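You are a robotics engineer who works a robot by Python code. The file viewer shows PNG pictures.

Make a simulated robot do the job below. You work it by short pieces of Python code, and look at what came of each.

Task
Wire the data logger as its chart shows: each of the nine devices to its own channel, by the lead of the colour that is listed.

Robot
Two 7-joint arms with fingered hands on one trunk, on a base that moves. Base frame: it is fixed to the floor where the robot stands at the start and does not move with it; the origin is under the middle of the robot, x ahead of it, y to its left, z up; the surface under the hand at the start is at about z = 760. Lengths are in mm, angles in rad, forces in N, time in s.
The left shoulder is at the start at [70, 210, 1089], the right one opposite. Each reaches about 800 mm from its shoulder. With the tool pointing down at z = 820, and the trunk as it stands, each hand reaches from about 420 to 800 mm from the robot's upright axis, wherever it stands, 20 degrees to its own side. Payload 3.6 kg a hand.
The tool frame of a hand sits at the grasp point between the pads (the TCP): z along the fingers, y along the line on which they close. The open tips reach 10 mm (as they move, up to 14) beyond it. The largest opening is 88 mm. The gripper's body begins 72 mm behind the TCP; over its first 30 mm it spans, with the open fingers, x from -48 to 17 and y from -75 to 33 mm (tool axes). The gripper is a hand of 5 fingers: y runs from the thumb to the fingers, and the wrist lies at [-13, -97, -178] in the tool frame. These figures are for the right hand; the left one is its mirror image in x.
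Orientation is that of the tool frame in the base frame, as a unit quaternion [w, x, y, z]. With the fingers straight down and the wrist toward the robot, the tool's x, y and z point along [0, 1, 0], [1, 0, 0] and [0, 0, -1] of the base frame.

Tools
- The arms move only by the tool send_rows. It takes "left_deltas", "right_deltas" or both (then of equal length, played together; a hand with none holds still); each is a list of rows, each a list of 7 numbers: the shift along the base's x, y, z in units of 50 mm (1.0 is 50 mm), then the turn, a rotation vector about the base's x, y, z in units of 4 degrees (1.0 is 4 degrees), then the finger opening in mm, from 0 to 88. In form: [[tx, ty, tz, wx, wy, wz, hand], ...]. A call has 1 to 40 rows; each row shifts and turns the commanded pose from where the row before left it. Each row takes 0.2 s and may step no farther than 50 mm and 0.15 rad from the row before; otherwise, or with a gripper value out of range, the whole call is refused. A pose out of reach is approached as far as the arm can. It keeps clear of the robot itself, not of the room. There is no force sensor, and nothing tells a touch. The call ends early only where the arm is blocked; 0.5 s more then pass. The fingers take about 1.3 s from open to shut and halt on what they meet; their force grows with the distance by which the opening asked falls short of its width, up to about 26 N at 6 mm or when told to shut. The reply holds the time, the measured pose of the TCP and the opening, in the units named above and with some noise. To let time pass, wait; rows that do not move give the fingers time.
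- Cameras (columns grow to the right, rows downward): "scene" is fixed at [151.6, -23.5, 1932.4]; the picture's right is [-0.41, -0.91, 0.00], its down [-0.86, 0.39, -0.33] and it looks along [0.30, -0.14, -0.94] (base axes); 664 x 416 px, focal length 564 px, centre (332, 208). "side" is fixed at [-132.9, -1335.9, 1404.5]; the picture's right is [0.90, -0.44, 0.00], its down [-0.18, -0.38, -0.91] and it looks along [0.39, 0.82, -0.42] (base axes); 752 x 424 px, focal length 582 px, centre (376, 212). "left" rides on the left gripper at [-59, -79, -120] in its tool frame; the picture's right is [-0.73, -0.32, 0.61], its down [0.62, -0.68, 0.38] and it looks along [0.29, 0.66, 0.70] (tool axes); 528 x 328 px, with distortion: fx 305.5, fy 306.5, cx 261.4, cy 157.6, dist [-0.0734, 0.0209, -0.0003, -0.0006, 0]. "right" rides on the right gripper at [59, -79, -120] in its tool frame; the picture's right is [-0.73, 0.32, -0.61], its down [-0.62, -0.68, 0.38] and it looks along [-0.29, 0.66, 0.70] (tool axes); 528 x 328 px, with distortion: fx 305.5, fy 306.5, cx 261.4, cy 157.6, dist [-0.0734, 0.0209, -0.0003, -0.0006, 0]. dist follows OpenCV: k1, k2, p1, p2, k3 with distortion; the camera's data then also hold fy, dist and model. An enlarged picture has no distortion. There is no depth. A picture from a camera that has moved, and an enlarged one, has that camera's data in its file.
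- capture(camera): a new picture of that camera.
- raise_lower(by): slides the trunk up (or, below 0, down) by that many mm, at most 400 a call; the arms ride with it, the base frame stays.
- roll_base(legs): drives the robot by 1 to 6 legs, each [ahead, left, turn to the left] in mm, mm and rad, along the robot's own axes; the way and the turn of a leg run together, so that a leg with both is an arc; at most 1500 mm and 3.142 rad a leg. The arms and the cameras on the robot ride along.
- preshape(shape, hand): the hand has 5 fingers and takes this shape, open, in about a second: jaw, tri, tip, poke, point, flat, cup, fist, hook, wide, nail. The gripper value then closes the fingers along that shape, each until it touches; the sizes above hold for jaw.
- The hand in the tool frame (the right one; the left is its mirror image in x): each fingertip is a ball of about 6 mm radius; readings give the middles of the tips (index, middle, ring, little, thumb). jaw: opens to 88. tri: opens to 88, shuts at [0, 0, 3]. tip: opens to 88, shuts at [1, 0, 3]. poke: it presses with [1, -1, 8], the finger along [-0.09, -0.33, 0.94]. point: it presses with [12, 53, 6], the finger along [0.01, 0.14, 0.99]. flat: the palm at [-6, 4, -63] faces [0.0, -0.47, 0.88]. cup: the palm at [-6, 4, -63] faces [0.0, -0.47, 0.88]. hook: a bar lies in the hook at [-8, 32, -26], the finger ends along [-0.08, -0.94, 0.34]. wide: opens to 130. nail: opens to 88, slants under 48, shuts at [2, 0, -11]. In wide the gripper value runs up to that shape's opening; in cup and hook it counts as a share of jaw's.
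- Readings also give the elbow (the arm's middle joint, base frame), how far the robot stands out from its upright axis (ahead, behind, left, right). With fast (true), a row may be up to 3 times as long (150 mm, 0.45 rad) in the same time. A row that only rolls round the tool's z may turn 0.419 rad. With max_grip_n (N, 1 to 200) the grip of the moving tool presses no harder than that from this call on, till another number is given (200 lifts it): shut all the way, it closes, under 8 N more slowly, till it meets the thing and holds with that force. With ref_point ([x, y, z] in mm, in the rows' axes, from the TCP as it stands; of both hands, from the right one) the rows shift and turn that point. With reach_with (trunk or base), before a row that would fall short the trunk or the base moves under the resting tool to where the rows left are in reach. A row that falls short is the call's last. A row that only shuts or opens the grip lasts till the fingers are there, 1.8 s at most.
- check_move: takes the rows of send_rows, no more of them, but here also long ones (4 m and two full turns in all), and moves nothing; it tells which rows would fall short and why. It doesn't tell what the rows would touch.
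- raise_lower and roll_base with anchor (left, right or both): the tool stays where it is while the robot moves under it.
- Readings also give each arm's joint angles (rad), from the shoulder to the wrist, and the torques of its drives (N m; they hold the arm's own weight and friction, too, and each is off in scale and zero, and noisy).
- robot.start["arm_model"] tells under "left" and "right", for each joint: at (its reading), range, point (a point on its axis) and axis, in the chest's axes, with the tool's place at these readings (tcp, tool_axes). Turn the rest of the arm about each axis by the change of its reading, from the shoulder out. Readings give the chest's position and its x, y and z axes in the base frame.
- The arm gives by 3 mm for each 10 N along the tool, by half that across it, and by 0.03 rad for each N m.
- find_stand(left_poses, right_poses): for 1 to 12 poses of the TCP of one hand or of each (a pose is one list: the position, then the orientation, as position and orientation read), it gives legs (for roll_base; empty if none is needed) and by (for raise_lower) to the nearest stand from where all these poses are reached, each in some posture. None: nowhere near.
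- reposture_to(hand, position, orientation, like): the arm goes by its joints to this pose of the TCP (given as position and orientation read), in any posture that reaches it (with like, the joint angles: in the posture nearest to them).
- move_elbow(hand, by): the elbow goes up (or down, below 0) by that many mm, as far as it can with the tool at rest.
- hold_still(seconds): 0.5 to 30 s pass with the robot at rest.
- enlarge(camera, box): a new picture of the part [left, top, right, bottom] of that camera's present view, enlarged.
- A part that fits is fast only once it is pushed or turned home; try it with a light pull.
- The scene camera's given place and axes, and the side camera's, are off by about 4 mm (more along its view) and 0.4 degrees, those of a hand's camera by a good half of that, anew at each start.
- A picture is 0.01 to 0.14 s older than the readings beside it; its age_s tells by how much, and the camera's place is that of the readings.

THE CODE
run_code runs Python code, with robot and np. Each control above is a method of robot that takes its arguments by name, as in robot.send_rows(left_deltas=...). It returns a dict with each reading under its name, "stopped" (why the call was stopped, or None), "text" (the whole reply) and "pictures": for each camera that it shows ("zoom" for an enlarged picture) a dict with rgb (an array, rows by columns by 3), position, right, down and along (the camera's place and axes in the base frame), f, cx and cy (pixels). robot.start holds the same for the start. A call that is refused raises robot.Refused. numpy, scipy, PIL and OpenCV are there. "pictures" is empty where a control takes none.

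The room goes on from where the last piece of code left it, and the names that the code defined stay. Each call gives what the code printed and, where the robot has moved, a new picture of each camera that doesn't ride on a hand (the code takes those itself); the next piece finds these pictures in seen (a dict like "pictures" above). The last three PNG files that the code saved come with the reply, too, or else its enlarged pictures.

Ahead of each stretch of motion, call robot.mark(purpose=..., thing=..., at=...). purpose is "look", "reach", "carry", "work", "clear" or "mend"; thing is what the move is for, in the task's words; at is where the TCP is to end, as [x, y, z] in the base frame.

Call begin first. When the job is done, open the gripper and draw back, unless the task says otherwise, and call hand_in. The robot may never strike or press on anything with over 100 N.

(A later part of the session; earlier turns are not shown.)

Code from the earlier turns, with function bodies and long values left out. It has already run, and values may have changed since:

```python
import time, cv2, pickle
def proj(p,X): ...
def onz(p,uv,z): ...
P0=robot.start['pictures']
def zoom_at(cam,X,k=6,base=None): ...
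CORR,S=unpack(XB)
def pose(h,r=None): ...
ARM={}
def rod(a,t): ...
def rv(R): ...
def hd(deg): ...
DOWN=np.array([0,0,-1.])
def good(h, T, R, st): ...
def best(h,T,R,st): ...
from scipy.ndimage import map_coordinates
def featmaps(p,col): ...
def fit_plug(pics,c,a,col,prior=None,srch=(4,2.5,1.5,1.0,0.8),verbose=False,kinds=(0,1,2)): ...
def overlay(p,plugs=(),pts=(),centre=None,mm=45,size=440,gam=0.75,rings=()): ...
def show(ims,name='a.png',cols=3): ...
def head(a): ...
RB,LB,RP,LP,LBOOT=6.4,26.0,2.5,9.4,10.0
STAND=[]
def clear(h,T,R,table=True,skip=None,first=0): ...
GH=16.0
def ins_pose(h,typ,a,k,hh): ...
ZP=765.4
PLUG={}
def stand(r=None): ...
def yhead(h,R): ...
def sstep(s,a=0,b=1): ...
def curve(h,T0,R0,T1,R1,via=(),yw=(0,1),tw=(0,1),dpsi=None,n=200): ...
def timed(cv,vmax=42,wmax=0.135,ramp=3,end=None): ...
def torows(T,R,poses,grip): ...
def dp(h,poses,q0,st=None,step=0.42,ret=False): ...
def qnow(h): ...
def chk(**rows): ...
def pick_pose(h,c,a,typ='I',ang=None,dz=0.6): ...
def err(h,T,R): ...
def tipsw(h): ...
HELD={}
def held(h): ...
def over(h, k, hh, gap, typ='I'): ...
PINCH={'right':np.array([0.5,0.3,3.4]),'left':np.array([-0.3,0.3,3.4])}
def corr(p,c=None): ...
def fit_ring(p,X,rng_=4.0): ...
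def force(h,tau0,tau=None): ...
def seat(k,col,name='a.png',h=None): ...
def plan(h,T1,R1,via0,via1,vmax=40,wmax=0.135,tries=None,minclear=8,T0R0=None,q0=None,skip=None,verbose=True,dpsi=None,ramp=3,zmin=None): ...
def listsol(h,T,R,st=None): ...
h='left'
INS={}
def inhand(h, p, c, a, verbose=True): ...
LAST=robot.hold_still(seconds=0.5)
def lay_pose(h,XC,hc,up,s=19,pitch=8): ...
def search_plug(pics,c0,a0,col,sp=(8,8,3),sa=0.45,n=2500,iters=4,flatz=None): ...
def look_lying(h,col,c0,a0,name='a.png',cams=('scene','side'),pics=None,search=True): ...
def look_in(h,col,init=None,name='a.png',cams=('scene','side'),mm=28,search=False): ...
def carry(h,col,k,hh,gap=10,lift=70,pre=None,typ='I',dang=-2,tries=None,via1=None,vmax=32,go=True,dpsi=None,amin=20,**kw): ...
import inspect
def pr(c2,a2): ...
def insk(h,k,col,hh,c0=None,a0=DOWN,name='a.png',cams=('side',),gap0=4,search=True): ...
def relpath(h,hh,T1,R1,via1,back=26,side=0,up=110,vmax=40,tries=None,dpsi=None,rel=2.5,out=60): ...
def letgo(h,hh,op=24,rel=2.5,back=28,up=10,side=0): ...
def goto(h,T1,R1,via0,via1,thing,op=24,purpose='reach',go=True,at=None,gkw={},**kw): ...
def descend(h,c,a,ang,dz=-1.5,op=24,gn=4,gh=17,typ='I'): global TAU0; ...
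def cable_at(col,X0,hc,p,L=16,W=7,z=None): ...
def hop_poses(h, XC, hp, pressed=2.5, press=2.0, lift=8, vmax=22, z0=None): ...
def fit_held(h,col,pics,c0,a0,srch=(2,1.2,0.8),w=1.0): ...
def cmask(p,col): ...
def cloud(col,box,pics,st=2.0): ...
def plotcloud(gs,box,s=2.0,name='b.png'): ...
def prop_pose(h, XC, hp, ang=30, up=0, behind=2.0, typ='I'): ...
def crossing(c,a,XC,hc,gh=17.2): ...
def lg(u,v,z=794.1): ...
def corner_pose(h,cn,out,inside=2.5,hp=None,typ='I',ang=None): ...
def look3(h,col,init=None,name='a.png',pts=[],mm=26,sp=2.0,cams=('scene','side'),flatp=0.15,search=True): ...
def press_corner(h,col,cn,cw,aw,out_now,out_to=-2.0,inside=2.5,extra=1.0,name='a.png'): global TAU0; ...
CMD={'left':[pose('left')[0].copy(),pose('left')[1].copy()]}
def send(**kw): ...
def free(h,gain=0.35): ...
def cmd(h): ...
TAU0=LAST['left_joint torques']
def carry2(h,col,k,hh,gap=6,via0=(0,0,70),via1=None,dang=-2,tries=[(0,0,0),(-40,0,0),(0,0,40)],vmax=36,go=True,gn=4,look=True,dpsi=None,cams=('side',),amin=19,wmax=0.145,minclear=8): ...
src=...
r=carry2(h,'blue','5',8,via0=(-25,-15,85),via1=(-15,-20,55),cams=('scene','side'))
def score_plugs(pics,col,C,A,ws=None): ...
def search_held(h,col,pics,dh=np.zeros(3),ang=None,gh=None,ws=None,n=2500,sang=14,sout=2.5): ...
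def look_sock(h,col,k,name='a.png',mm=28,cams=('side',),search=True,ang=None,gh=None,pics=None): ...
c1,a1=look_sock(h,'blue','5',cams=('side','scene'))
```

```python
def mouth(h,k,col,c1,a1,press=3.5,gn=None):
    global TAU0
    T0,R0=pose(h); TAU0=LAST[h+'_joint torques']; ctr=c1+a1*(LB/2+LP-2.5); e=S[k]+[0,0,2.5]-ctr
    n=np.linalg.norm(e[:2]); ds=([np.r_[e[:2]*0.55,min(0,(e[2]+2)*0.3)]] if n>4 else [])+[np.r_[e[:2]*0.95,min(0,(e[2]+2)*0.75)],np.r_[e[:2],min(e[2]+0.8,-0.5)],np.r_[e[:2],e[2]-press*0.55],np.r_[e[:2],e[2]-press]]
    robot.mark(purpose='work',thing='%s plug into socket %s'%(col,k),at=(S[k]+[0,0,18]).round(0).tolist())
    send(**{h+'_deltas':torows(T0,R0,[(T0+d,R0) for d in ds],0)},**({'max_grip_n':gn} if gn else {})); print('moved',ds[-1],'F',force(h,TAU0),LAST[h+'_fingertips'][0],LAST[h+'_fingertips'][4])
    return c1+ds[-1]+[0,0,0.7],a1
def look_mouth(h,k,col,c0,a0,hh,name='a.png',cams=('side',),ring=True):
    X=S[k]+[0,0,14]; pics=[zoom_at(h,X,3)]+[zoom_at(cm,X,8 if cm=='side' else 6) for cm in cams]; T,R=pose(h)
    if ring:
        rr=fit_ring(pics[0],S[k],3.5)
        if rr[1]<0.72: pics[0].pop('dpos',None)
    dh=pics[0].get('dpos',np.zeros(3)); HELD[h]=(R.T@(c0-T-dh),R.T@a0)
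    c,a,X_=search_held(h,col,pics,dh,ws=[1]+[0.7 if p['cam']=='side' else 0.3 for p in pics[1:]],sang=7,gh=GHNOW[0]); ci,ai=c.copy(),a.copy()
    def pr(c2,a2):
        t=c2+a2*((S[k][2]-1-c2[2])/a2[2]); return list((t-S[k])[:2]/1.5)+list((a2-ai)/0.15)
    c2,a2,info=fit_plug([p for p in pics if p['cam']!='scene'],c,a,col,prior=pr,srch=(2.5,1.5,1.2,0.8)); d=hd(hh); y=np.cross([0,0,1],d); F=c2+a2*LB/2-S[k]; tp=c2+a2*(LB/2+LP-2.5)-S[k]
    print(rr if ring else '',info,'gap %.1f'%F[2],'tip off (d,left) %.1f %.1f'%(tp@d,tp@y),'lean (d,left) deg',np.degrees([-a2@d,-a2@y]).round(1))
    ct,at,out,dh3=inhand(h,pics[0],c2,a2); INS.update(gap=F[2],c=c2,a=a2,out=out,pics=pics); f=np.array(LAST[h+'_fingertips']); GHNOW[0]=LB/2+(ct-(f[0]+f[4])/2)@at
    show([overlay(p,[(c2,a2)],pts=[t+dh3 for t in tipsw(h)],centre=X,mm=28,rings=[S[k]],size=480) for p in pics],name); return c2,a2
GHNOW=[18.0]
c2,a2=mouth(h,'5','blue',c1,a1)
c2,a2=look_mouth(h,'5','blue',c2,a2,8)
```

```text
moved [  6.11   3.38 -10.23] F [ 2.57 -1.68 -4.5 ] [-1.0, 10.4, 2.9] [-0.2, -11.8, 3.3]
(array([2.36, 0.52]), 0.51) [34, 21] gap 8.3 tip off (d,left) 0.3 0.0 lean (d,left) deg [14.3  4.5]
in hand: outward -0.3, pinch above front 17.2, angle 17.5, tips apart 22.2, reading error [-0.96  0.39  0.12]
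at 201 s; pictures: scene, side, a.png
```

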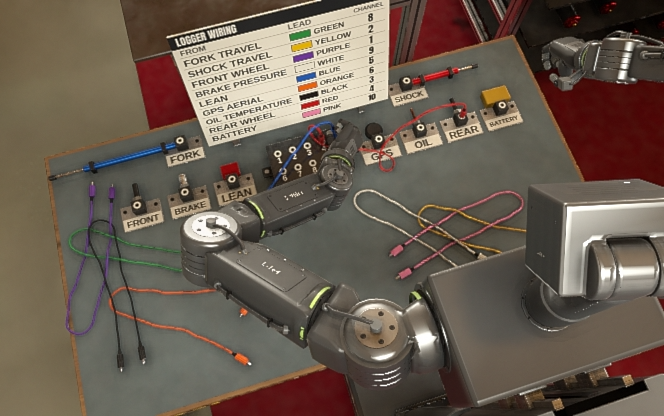

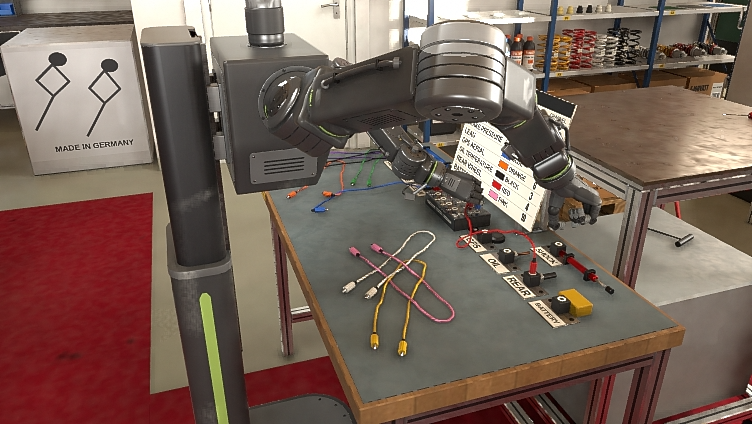

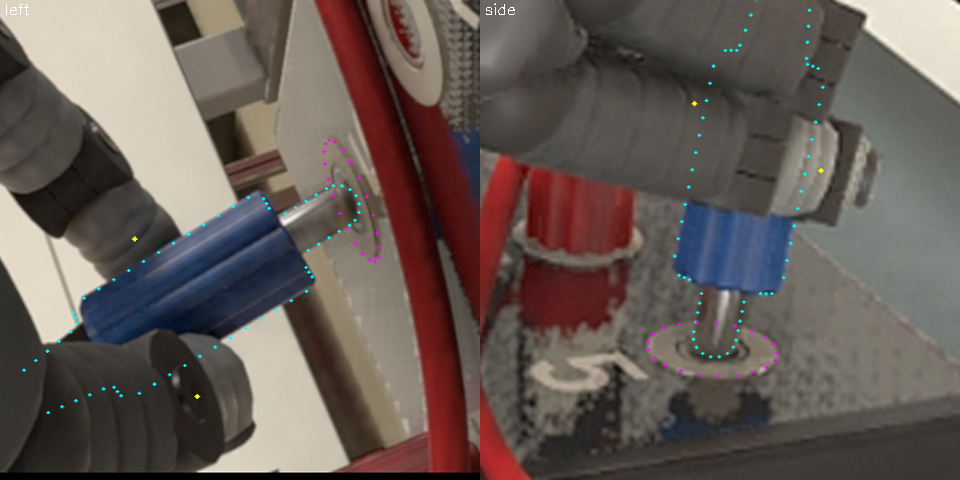

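```python
hh=8; d=hd(hh); y=np.cross([0,0,1],d); T0,R0=pose(h); e=-d*6.5-y*1.0
ds=[e*0.25,e*0.65+[0,0,-0.2],e+[0,0,-0.8],e+[0,0,-2.0]]
send(left_deltas=torows(T0,R0,[(T0+x,R0) for x in ds],0),max_grip_n=6); print('F',force(h,TAU0),LAST[h+'_fingertips'][0],LAST[h+'_fingertips'][4])
c2,a2=look_mouth(h,'5','blue',S['5']+[0,0,19.5],DOWN,8,ring=False)
```

```text
F [ 1.25 -0.44 -7.2 ] [-1.0, 10.1, 4.0] [2.6, -10.2, 1.6]
 [35, 16] gap 7.2 tip off (d,left) -0.3 -0.5 lean (d,left) deg [ 2.4 -1. ]
in hand: outward -0.5, pinch above front 17.4, angle 29.4, tips apart 20.8, reading error [ 1.32 -0.54 -0.15]
at 202 s; pictures: scene, side, a.png
```

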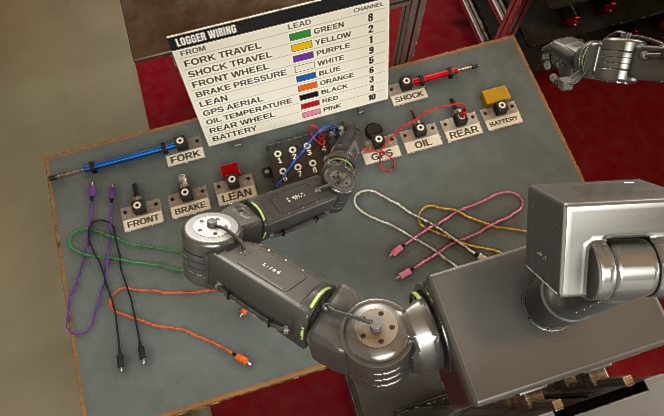

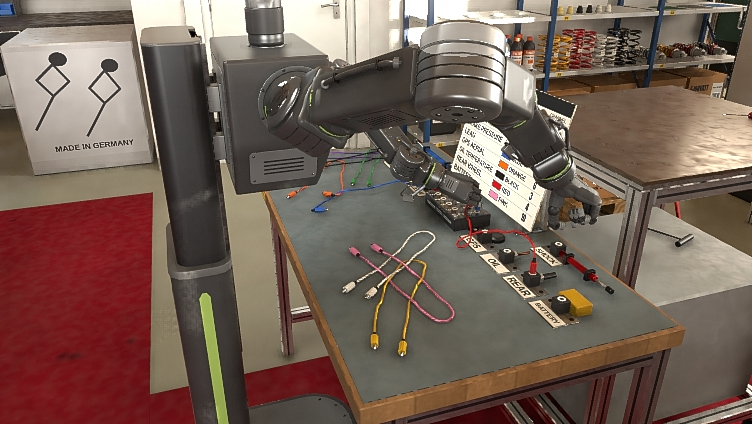

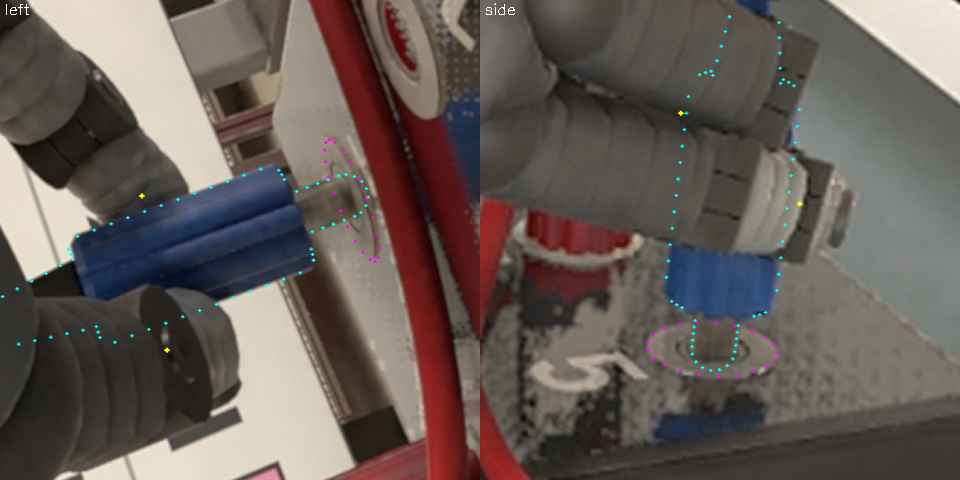

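```python
def push(h,e,depth=12.5,gn=16,n=4):
    T0,R0=pose(h); e=np.array(e,float); ds=[e*min(1,(i+1)/2)+[0,0,-depth*s] for i,s in enumerate(np.array([0.08,0.35,0.65,0.88,1.0]))]
    send(**{h+'_deltas':torows(T0,R0,[(T0+x,R0) for x in ds],0)},max_grip_n=gn); print('F',force(h,TAU0),LAST[h+'_fingertips'][0],LAST[h+'_fingertips'][4],'reading - commanded',pose(h)[0]-CMD[h][0])
push(h,-d*0.7+y*0.2,12)
c2,a2=look_mouth(h,'5','blue',S['5']+[0,0,14],DOWN,8,ring=False)
```

```text
F [  0.42   2.9  -22.1 ] [-1.0, 10.1, 4.0] [5.0, -7.9, 0.6] reading - commanded [ 0.71 -2.35  6.34]
 [27, 16] gap 4.0 tip off (d,left) 0.3 -0.3 lean (d,left) deg [ 1.3 -8.1]
in hand: outward 0.1, pinch above front 14.3, angle 30.2, tips apart 19.3, reading error [-0.14  0.06  0.01]
at 204 s; pictures: scene, side, a.png
```

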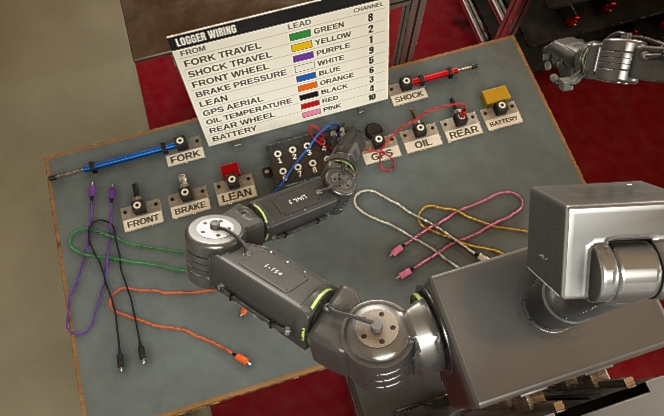

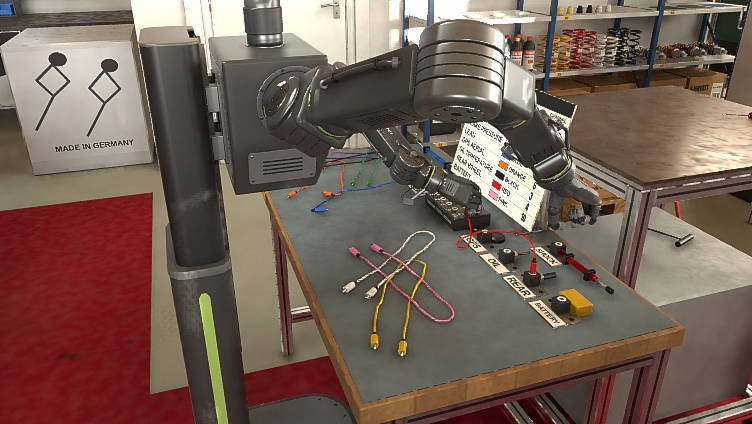

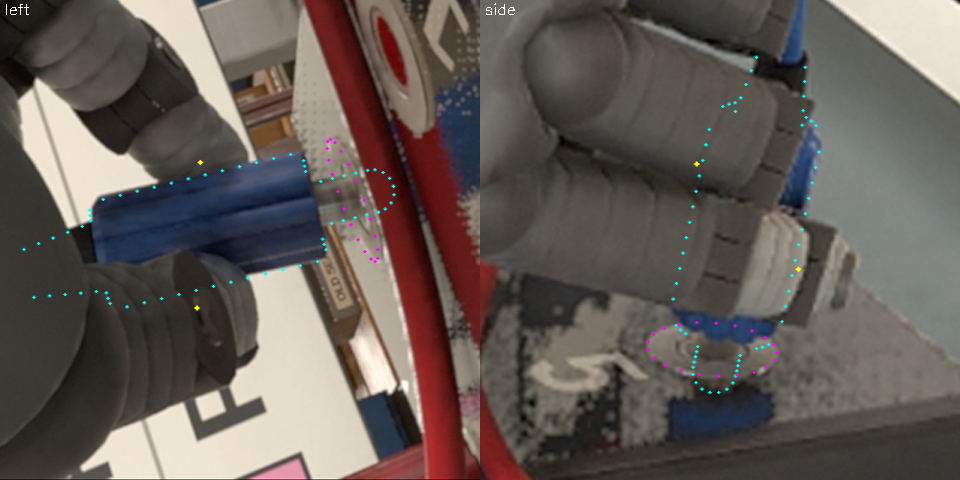

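```python
T0,R0=pose(h); ds=[y*1.5,y*3.0,y*3.6]
send(left_deltas=torows(T0,R0,[(T0+x,R0) for x in ds],0),max_grip_n=14); print('F',force(h,TAU0),LAST[h+'_fingertips'][0],LAST[h+'_fingertips'][4],pose(h)[0]-CMD[h][0])
c2,a2=look_mouth(h,'5','blue',S['5']+[0,0,14],DOWN,8,ring=False)
```

```text
F [ -2.69   3.13 -12.07] [-0.8, 10.8, 3.9] [-1.5, -7.7, 1.9] [ 1.41 -1.02  4.94]
 [17, 17] gap -0.1 tip off (d,left) 0.1 0.3 lean (d,left) deg [1.5 2.4]
in hand: outward 0.5, pinch above front 13.9, angle 30.2, tips apart 18.6, reading error [-0.51  0.21  0.05]
at 205 s; pictures: scene, side, a.png
```

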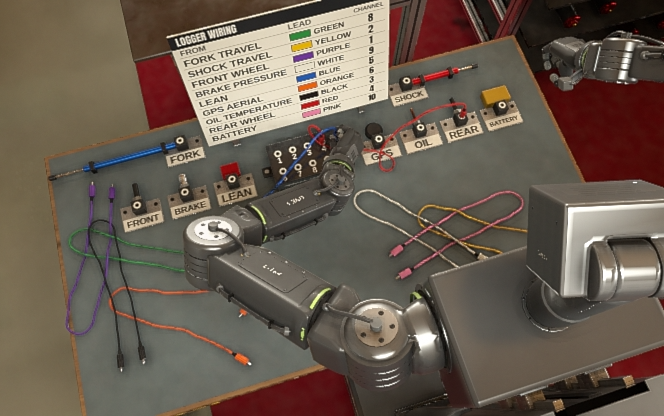

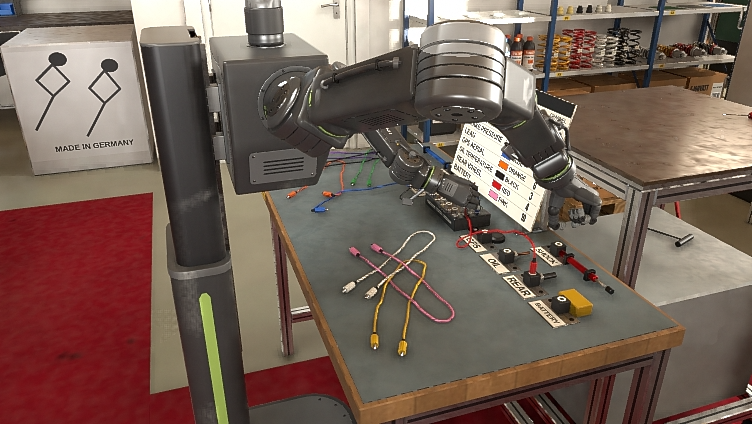

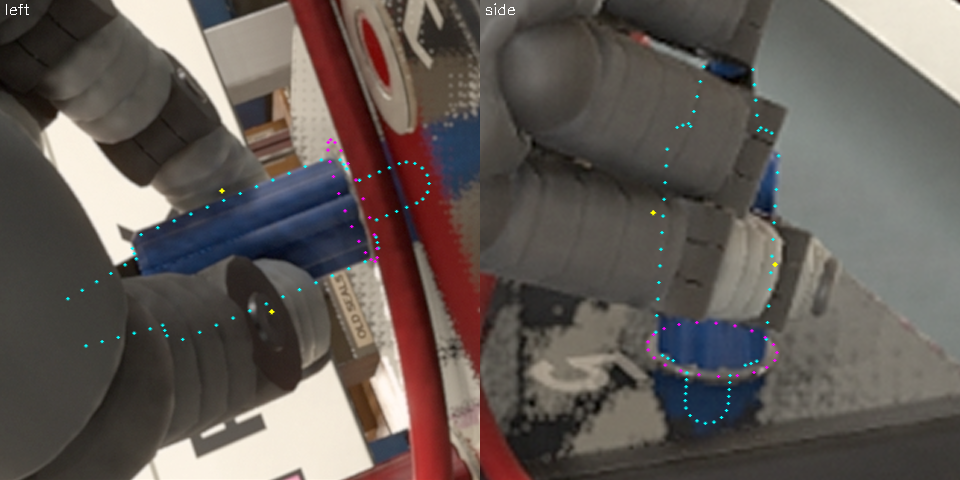

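```python
STAND.append('5')
ps_=P0['side']; c0=onz(corr(ps_),np.array([319,209.]),ZP); print(c0)
p=zoom_at('side',c0,8); c,a=search_plug([p],c0,hd(-70),'blue',sp=(12,12,0),sa=0.6,flatz=ZP)
c,a,info=fit_plug([p],c,a,'blue',prior=lambda c2,a2:[(c2[2]-ZP)/0.1,a2[2]/0.01],srch=(3,2,1.2,0.8)); print(c,head(a),info); PLUG[('blue',1)]=(c,a)
p2=zoom_at('side',c+[60,0,0],3.2); show([overlay(p,[(c,a)],mm=60,size=424),cv2.resize(p2['rgb'],(752,424))],'a.png')
st=stand()
for z in (1165,1215,1265):
    print(z,[round(best(h,*pick_pose(h,c,a,'I',ang),(st[0],st[1],st[2],z)),2) for ang in (0.01,15,33)],[round(best(h,*ins_pose(h,'I',28,'lean',hh),(st[0],st[1],st[2],z)),2) for hh in (0,15,30,45)])
```

```text
[341.59 -17.82 766.49]
[341.77 -23.33 766.49] -15.94085354756178 [43]
1165 [-1, -1, np.float64(0.04)] [np.float64(0.91), np.float64(0.76), np.float64(0.66), np.float64(0.64)]
1215 [np.float64(0.09), np.float64(0.14), np.float64(0.15)] [np.float64(1.07), np.float64(0.92), np.float64(0.82), np.float64(0.8)]
1265 [np.float64(0.17), np.float64(0.29), np.float64(0.26)] [np.float64(0.97), np.float64(1.11), np.float64(1.01), np.float64(0.94)]
at 205 s; pictures: a.png
```

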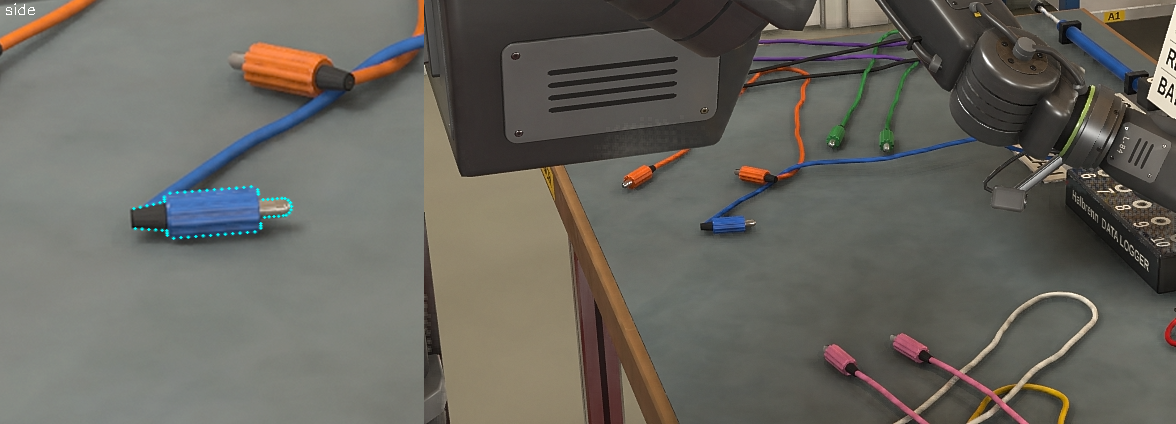

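```python
for z in (1165,1215,1265,1315):
    s2=(st[0],st[1],st[2],z)
    print(z,'L pick',[round(best(h,*pick_pose(h,c,a,'L',ang),s2),2) for ang in (0.01,15,33)],'I pick',[round(best(h,*pick_pose(h,c,a,'I',ang),s2),2) for ang in (0.01,15,33)],'L ins',[round(best(h,*ins_pose(h,'L',25,'lean',hh),s2),2) for hh in (-45,-30,-15,0,15,30)])
for ang in (10,20,30):
    print(ang,[clear(h,*ins_pose(h,'L',ang,'lean',hh)) for hh in (-30,-15,0,15)])
for ang in (30,40,45,50):
    print(ang,[(k,clear(h,*ins_pose(h,'L',ang,k,-7))) for k in ('1','3','6','8')])
```

```text
1165 L pick [np.float64(0.35), np.float64(0.29), np.float64(0.31)] I pick [-1, -1, np.float64(0.04)] L ins [np.float64(0.8), np.float64(0.71), np.float64(0.4), np.float64(0.12), -1, -1]
1215 L pick [np.float64(0.49), np.float64(0.44), np.float64(0.47)] I pick [np.float64(0.09), np.float64(0.14), np.float64(0.15)] L ins [np.float64(0.98), np.float64(0.77), np.float64(0.58), np.float64(0.52), np.float64(0.36), np.float64(0.18)]
1265 L pick [np.float64(0.65), np.float64(0.6), np.float64(0.64)] I pick [np.float64(0.17), np.float64(0.29), np.float64(0.26)] L ins [np.float64(1.14), np.float64(0.71), np.float64(0.72), np.float64(0.55), np.float64(0.37), np.float64(0.22)]
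1315 L pick [np.float64(0.84), np.float64(0.79), np.float64(0.84)] I pick [np.float64(0.24), np.float64(0.35), np.float64(0.34)] L ins [np.float64(1.01), np.float64(0.95), np.float64(0.76), np.float64(0.57), np.float64(0.4), np.float64(0.26)]
10 [(3.9, 'table', 24), (3.9, 'table', 24), (3.9, 'table', 24), (3.9, 'table', 24)]
20 [(9.4, 'dev', 7), (9.4, 'dev', 7), (9.4, 'dev', 7), (9.4, 'dev', 7)]
30 [(9.4, 'dev', 7), (9.4, 'dev', 7), (9.4, 'dev', 7), (9.4, 'dev', 7)]
30 [('1', (-6.0, 'logger', 25)), ('3', (-6.5, 'logger', 24)), ('6', (8.6, 'logger', 20)), ('8', (8.6, 'logger', 20))]
40 [('1', (2.3, 'logger', 25)), ('3', (2.2, 'plug 4', 9)), ('6', (9.5, 'logger', 7)), ('8', (9.5, 'logger', 7))]
45 [('1', (6.5, 'logger', 25)), ('3', (1.6, 'plug 4', 9)), ('6', (9.6, 'logger', 7)), ('8', (9.6, 'logger', 7))]
50 [('1', (9.6, 'logger', 7)), ('3', (1.1, 'plug 4', 9)), ('6', (9.6, 'logger', 7)), ('8', (9.6, 'logger', 7))]
at 205 s; pictures: none, as the robot has not moved
```

```python
letgo(h,8,op=23,rel=4,side=-2); free(h)
a=hd(-22); Tg,Rg=pick_pose(h,c,a,'L',0.01); Th=Tg+[0,0,32]
ok=goto(h,Th,Rg,-hd(8)*50+[0,0,70],[10,0,60],'second blue plug',op=23,at=Tg,wmax=0.145,T0R0=cmd(h))
free(h); _=seat('5','blue',name='b.png')
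p1=zoom_at(h,c,2.5); p2=zoom_at('side',c,8); p3=zoom_at('scene',c,6)
show([overlay(p,[(c,a)],pts=tipsw(h),mm=45) for p in (p1,p2,p3)],'a.png')
```

```text
reading - commanded [0.96 2.36 0.14] [-0.12 -0.06 -0.19]
left rows 15 dp (0.23, 3.96) clear (37.6, 'plug 5', 0, 0) (90, 0, 0) (0.3, 1)
every row is in reach
left t=210.3 pos err [-0.37 -1.36 -1.19] rot err deg [0.07 0.35 0.1 ] open 23.1 q [ 1.47  1.77 -2.23  2.23  1.86 -0.91 -1.7 ] m=0.28 chest z 1167.6
reading - commanded [ 0.25  0.18 -1.1 ] [-0.08  0.38  0.11]
5 blue gap 0.5 dir [ 0.01 -0.02 -1.  ] [39, 36]
at 210 s; pictures: scene, side, b.png, a.png
```

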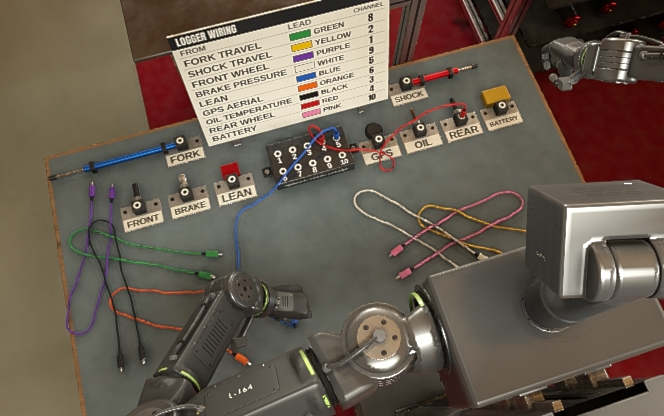

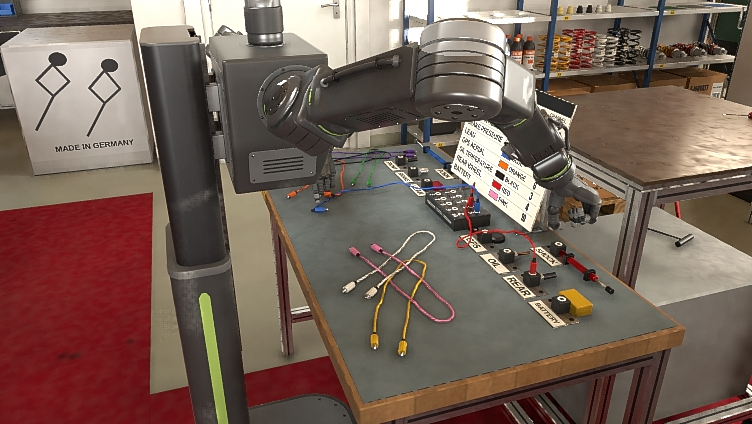

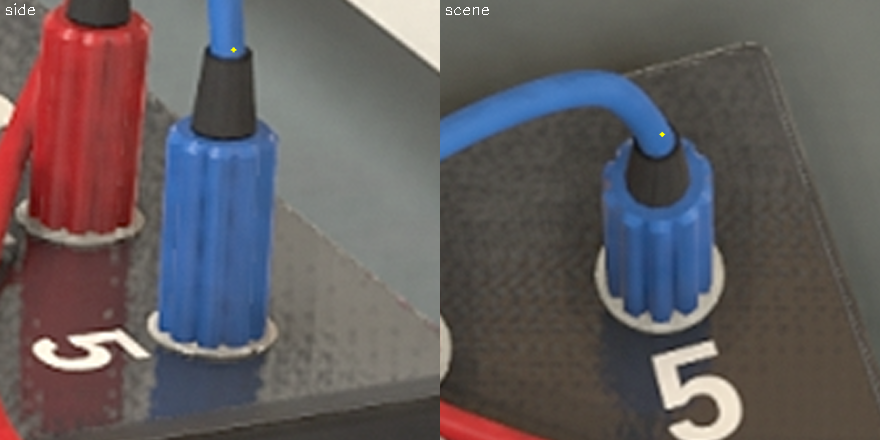

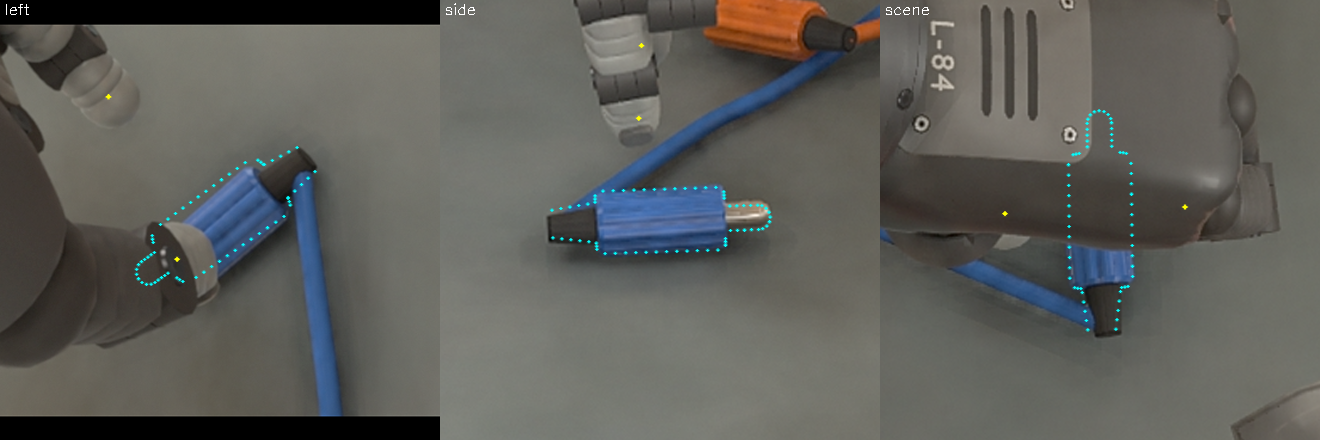

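```python
p1['w']=0.5
c,a,info=fit_plug([p1,p2,p3],c,hd(-16),'blue',prior=lambda c2,a2:[(c2[2]-ZP)/0.3,a2[2]/0.02],srch=(4,3,2,1.2,0.8)); print(c,head(a),info)
show([overlay(p,[(c,a)],pts=tipsw(h),mm=45) for p in (p1,p2,p3)],'a.png')
Tl,Rl=pick_pose(h,c,a,'L',38)
for hh in (-60,-45,-30):
    Tv,Rv=ins_pose(h,'L',20,'lean',hh); Tv=Tv+[0,0,16]; dps=(yhead(h,Rv)-yhead(h,Rl)); print(hh,dps,clear(h,Tv-[0,0,16],Rv),round(best(h,Tv,Rv,stand()),2))
    ps=plan(h,Tv,Rv,np.array([0,0,70]),-hd(hh)*20+[0,0,45],T0R0=(Tl,Rl),wmax=0.145,tries=[(0,0,0),(0,0,50),(0,70,0),(0,-70,0)])
```

```text
[342.34 -21.99 765.93] -14.271501560862736 [18, 50, 20]
-60 134.27150156086273 (9.4, 'dev', 7) 0.95
no path
-45 149.27150156086276 (9.4, 'dev', 7) 0.79
no path
-30 164.27150156086273 (9.4, 'dev', 7) 0.7
no path
at 210 s; pictures: a.png
```

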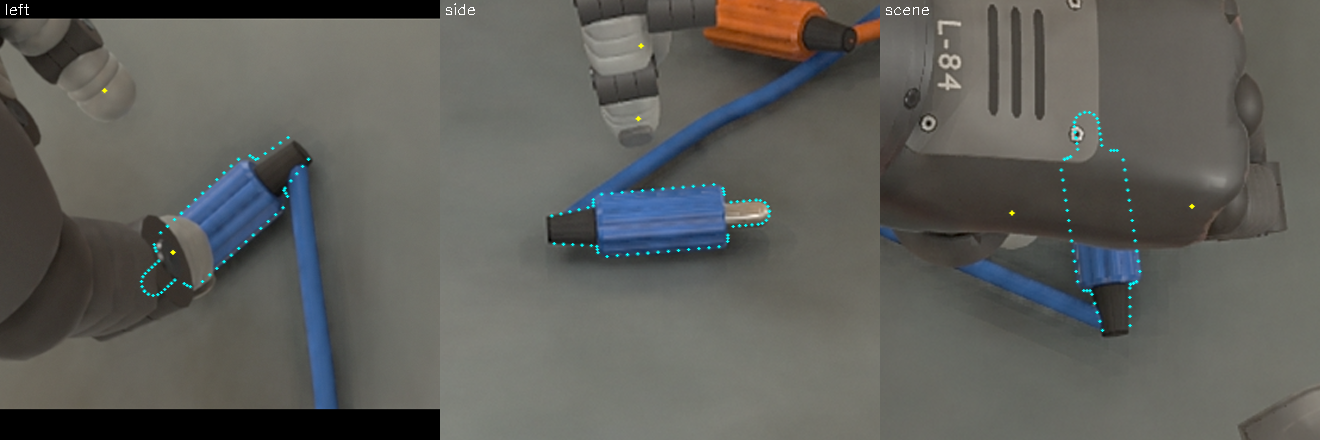

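```python
print(robot.start['arm_model']['left'].keys()); print([j['range'] for j in robot.start['arm_model']['left']['joints']] if 'joints' in robot.start['arm_model']['left'] else '')
print(qnow(h)); listsol(h,Tl,Rl,stand()); listsol(h,*ins_pose(h,'L',20,'lean',-45),stand())
```

```text
dict_keys(['at', 'range', 'point', 'axis', 'slides', 'tcp', 'tool_axes'])

[ 1.47  1.77 -2.23  2.23  1.86 -0.91 -1.7 ]
  0.33 [-0.11  1.76 -1.32  2.18  0.86  0.48 -1.2 ] [ 243.  196. 1192.]
  0.33 [-0.62  1.81 -0.89  2.18  1.04  0.58 -1.34] [ 277.  188. 1195.]
  0.33 [-0.62  1.81 -0.89  2.18 -2.1  -0.58  1.8 ] [ 277.  188. 1195.]
  0.32 [ 0.54  1.76 -1.89  2.18 -2.54 -0.4   2.16] [ 209.  200. 1186.]
  0.23 [-0.92  1.9  -0.67  2.18 -1.96 -0.7   1.7 ] [ 310.  177. 1195.]
  0.18 [ 2.35  1.29  2.38  2.18  1.12  0.64 -1.4 ] [ 294.  183. 1196.]
  0.16 [-1.    0.35  0.63  2.18  1.62 -1.23 -2.44] [-12.  39. 990.]
  0.12 [-1.03  0.4   0.6   2.18 -1.49  1.17  0.7 ] [ -12.   53. 1001.]
  0.09 [ 2.22  1.24  2.47  2.18  1.18  0.7  -1.44] [ 310.  177. 1195.]
  0.08 [ 1.3   1.91 -2.49  2.18 -0.17  0.34 -0.28] [ 143.  196. 1164.]
  0.85 [-0.21  0.61  0.02  1.67  0.28 -0.16  1.69] [194.  71. 912.]
  0.85 [-0.2   0.46  0.15  1.67  0.8  -0.25  1.02] [189.  35. 891.]
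  0.73 [ 0.03  1.09 -0.66  1.67  2.13  0.46  0.35] [ 255.  151. 1006.]
  0.70 [-0.08  1.   -0.47  1.67  2.17  0.37  0.21] [238. 141. 986.]
  0.64 [ 0.86  1.22 -1.78  1.67  2.17  0.78  0.69] [ 325.  158. 1074.]
  0.55 [ 0.86  1.22 -1.78  1.67 -0.98 -0.78 -2.45] [ 325.  158. 1074.]
  0.47 [ 0.57  1.22 -1.4   1.67 -1.   -0.69 -2.54] [ 304.  160. 1055.]
  0.40 [-0.2   0.51  0.11  1.67 -2.46  0.22 -1.95] [190.  48. 897.]
  0.32 [ 0.19  1.16 -0.91  1.67 -1.02 -0.55 -2.68] [ 274.  158. 1026.]
  0.23 [-0.21  0.56  0.06  1.67 -2.63  0.19 -1.73] [191.  60. 905.]
at 210 s; pictures: none, as the robot has not moved
```

```python
def lean_poses(h,T0,R0,a,lean,rise=2.8,n=5):
    m=T0+R0@PINCH[h]; ax=np.cross(hd(head(a)),[0,0,1]); ps=[]
    for i in range(1,n+1):
        s=sstep(i/n)*0.5+0.5*i/n; Rr=rod(ax,np.radians(lean)*s); ps.append((m+[0,0,rise*min(1,s*1.4)]+Rr@(T0-m),Rr@R0))
    return ps
Tg,Rg=pick_pose(h,c,a,'L',0.01); lp=lean_poses(h,Tg,Rg,a,38); print(np.degrees(rv(lp[-1][1]@Rl.T)))
r=dp(h,[(Tg+[0,0,15],Rg),(Tg,Rg)]+lp,qnow(h),ret=True); print(r[0]); print(r[1].round(2)); ql=r[1][-1,:7]
for hh in (-60,-45,-30):
    Tv,Rv=ins_pose(h,'L',20,'lean',hh); Tv=Tv+[0,0,16]
    ps=plan(h,Tv,Rv,np.array([0,0,70]),-hd(hh)*20+[0,0,45],T0R0=lp[-1],q0=ql,wmax=0.145,tries=[(0,0,0),(0,0,50),(0,70,0),(0,-70,0)])
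    if ps: 
        rows=torows(*cmd(h),[(Tg+[0,0,15],Rg),(Tg,Rg)]+lp+ps,0); print(len(rows),chk(left_deltas=rows[:40]))
```

```text
[-0.   -0.01 -0.  ]
-1
Traceback (most recent call last):
  File "code158", line 7, in <module>
    r=dp(h,[(Tg+[0,0,15],Rg),(Tg,Rg)]+lp,qnow(h),ret=True); print(r[0]); print(r[1].round(2)); ql=r[1][-1,:7]
                                                                               ^^^^^^^^^^
AttributeError: 'int' object has no attribute 'round'
at 210 s; pictures: none, as the robot has not moved
```

```python
print(r, ARM[h]['lim'].round(2).tolist())
for T,R in [(Tg,Rg)]+lp:
    Q,m,el=good(h,T,R,stand()); j=np.argsort(np.abs(Q[:,:4]-qnow(h)[:4]).max(1))[:4]; print(len(Q),[Q[i].round(2).tolist() for i in j][:2])
def trycarry(start,q0pre,hh,typ='L',ang=20,k='lean',via0=(0,0,70),yw=(0,1),tw=(0,1),dpsi=None):
    Tv,Rv=ins_pose(h,typ,ang,k,hh); Tv=Tv+[0,0,16]
    return timed(curve(h,*start,Tv,Rv,via=[start[0]+via0,Tv-hd(hh)*20+[0,0,45]],yw=yw,tw=tw,dpsi=dpsi),vmax=40,wmax=0.145,ramp=2.5)
for hh in (-60,-40):
    ps=trycarry(lp[-1],None,hh); rows=torows(*cmd(h),[(Tg+[0,0,15],Rg),(Tg,Rg)]+lp+ps,0); print(hh,len(rows),chk(left_deltas=rows[:40]))
```

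```text
(-1, 6) [[-1.15, 2.97], [-0.4, 2.57], [-2.57, 2.57], [0.03, 2.51], [-2.86, 2.86], [-1.41, 1.41], [-3.0, 3.0]]
60 [[1.27, 1.7, -2.16, 2.16, -1.22, 0.7, 1.43], [1.27, 1.7, -2.16, 2.16, 1.92, -0.7, -1.71]]
69 [[1.38, 1.77, -2.28, 2.19, -1.24, 0.65, 1.34], [1.38, 1.77, -2.28, 2.19, 1.9, -0.65, -1.8]]
70 [[1.32, 1.84, -2.28, 2.22, -1.17, 0.52, 1.12], [1.32, 1.84, -2.28, 2.22, 1.97, -0.52, -2.02]]
70 [[1.34, 1.91, -2.37, 2.23, -0.99, 0.41, 0.77], [1.34, 1.91, -2.37, 2.23, 2.15, -0.41, -2.37]]
57 [[1.26, 1.91, -2.39, 2.21, -0.51, 0.33, 0.15], [1.26, 1.91, -2.39, 2.21, 2.64, -0.33, -2.99]]
50 [[1.28, 1.92, -2.47, 2.19, -0.18, 0.34, -0.28], [1.38, 1.97, -2.53, 2.19, -0.37, 0.36, -0.1]]
-60 30 every row is in reach
-40 32 left hand would fall short: row 26 (row 26: the arm can't take that pose from this posture; short by 12.0 mm and 0.14 rad; another posture of the arm reaches the last pose; with reach_with the robot looks for a place from which the rows are in reach)
at 210 s; pictures: scene, side
```

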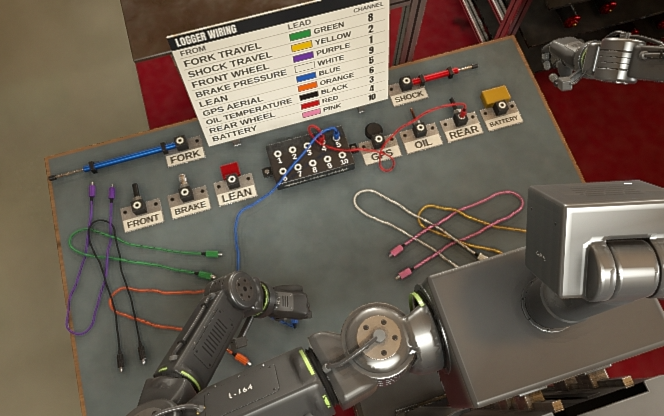

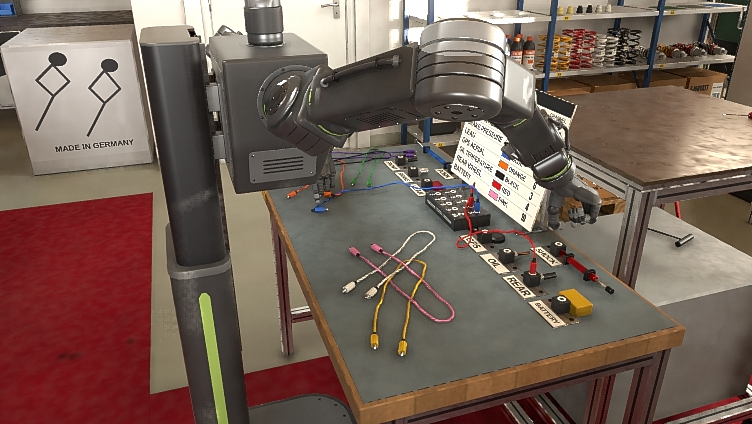

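```python
lp=lean_poses(h,Tg,Rg,a,24,rise=1.5,n=4)
r=dp(h,[(Tg+[0,0,15],Rg),(Tg,Rg)]+lp,qnow(h),ret=True); print(r[0]); print(r[1].round(2)[-1]); ql=r[1][-1,:7]
for hh in (-60,-45,-30):
    Tv,Rv=ins_pose(h,'L',14,'lean',hh); Tv=Tv+[0,0,16]
    ps=plan(h,Tv,Rv,np.array([0,0,70]),-hd(hh)*20+[0,0,45],T0R0=lp[-1],q0=ql,wmax=0.145,tries=[(0,0,0),(0,0,50),(0,70,0),(0,-70,0)])
    if ps: 
        rows=torows(*cmd(h),[(Tg+[0,0,15],Rg),(Tg,Rg)]+lp+ps,0); print(hh,len(rows),chk(left_deltas=rows[:40]),dp(h,ps,ql,ret=True)[1][-1].round(2))
```

```text
(0.18, 1.21)
[   1.35    1.91   -2.38    2.23    2.16   -0.41   -2.39  147.14  197.22 1160.98    0.18]
left rows 24 dp (0.2, 4.39) clear (21.8, 'dev', 28, 21) (0, 0, 0) (0, 1)
-60 30 every row is in reach [ -0.14   0.63   0.09   1.49   2.06  -0.38  -0.06 212.72  75.86 916.37   0.8 ]
left rows 26 dp (0.25, 4.51) clear (23.6, 'dev', 25, 23) (0, 0, 0) (0.15, 1)
-45 32 every row is in reach [ -0.2    0.81  -0.18   1.66   2.01   0.2    0.21 207.49 110.99 946.35   0.85]
left rows 28 dp (0.29, 4.69) clear (24.1, 'dev', 25, 25) (0, 0, 0) (0.15, 1)
-30 34 every row is in reach [ -0.15   0.82  -0.35   1.76   2.26   0.63   0.02 217.08 109.42 945.52   0.6 ]
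at 210 s; pictures: scene, side
```

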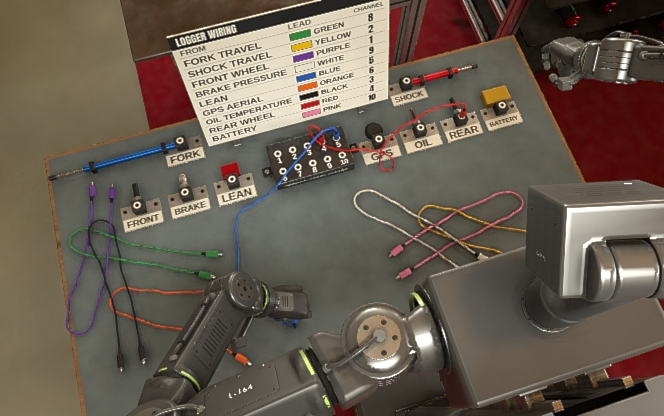

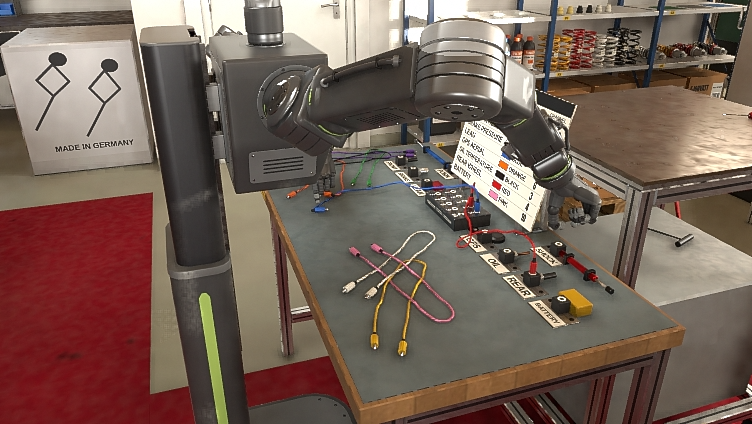

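```python
def descend(h,c,a,ang=0.01,dz=-2.0,op=22,gn=4,gh=17,typ='I',z=None):
    global TAU0
    Tg,Rg=pick_pose(h,np.r_[c[:2],ZP if z is None else z],a,typ,ang=ang,dz=dz); Tg=Tg-hd(head(a))*(gh-GH); T0,R0=cmd(h)
    ps=timed(curve(h,T0,R0,Tg,Rg,via=[Tg+[0,0,16]],yw=(0,0.7)),vmax=16,ramp=1.6,end=3)
    rows=torows(T0,R0,ps,op)+[[0,0,0,0,0,0,0]]; s=chk(**{h+'_deltas':rows}); assert s.endswith('every row is in reach'),s
    TAU0=LAST[h+'_joint torques']
    send(**{h+'_deltas':rows},max_grip_n=gn); err(h,Tg,Rg); print('F',force(h,TAU0),LAST[h+'_fingertips'][0],LAST[h+'_fingertips'][4])
    T,R=pose(h); HELD[h]=(R.T@(np.r_[c[:2],ZP if z is None else z]-T),R.T@a)
descend(h,c,a,op=20,typ='L')
cw,aw,out=look3(h,'blue',init=(np.r_[c[:2],ZP],a),search=False); print(HELD[h][1])
```

```text
left t=212.3 pos err [0.38 0.18 3.11] rot err deg [ 0.12 -0.   -0.32] open 5.1 q [ 1.37  1.7  -2.26  2.16  1.9  -0.71 -1.71] m=0.30 chest z 1168.2
F [-0.26 -0.01 -2.87] [-0.8, 9.7, 3.8] [-0.2, -11.7, 4.0]
in hand: outward 0.5, pinch above front 15.6, angle -0.6, tips apart 21.4, reading error [ 0.25 -0.56 -0.78]
[22, 38, 20] [21] world [341.92 -20.86 766.11] head -13.8 pitch 0.8 tips [338.97 -19.5  767.1 ]
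[ 1.   -0.02 -0.01]
at 212 s; pictures: scene, side, a.png
```

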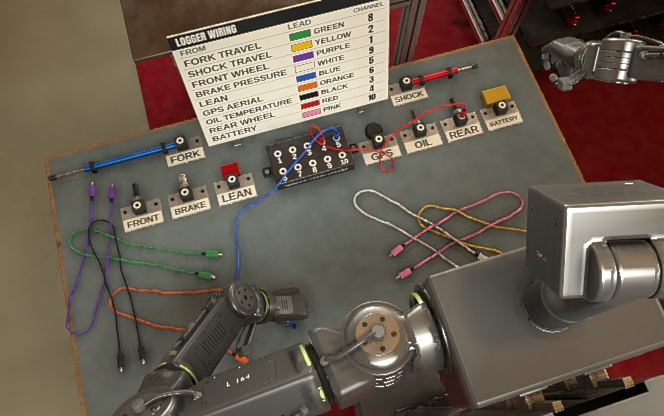

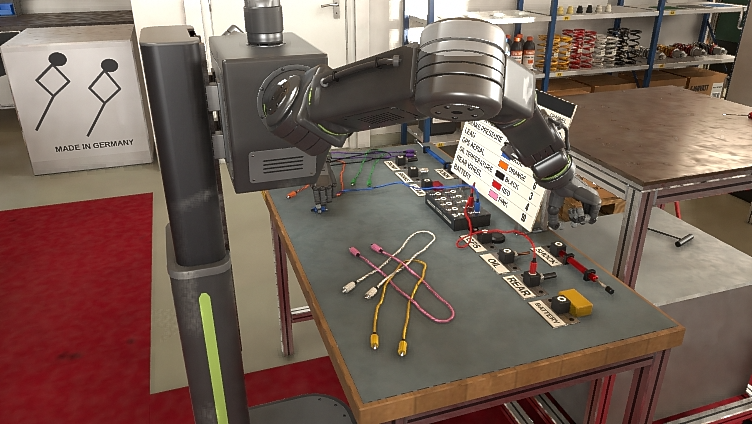

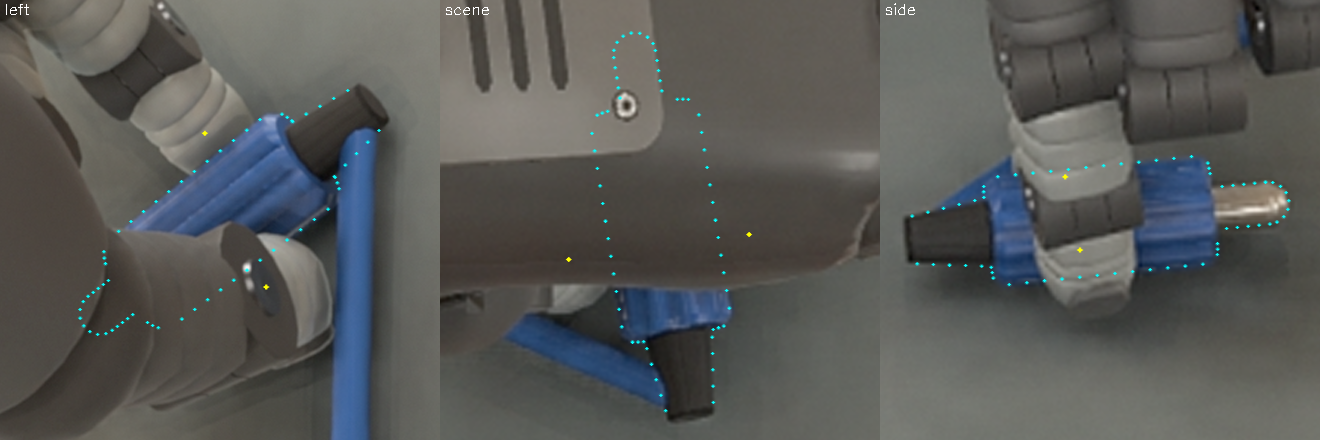

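```python
T0,R0=cmd(h); lp=lean_poses(h,T0,R0,aw,24,rise=1.5,n=4)
robot.mark(purpose='carry',thing='blue plug to LEAN',at=(S['lean']+[0,0,18]).round(0).tolist())
send(left_deltas=torows(T0,R0,lp,0)); err(h,*lp[-1]); print('F',force(h,TAU0),LAST[h+'_fingertips'][0],LAST[h+'_fingertips'][4])
cw,aw,out=look3(h,'blue',init=(cw+[0,0,1],aw),search=True,sp=1.0); print(HELD[h][1])
```

```text
left t=213.7 pos err [ 0.14 -0.85  0.38] rot err deg [ 0.04  0.07 -0.05] open 8.9 q [ 1.3   1.88 -2.37  2.22  2.21 -0.37 -2.44] m=0.20 chest z 1167.4
F [-3.75  6.14 -1.03] [-1.1, 10.0, 3.1] [0.1, -11.3, 3.0]
in hand: outward 2.9, pinch above front 16.8, angle 24.2, tips apart 21.3, reading error [-1.23  1.46  1.31]
[0, 39, 12] [13] world [341.29 -20.45 765.45] head -16.4 pitch 1.5 tips [338.52 -20.85 766.61]
[ 0.91 -0.    0.41]
at 214 s; pictures: scene, side, a.png
```

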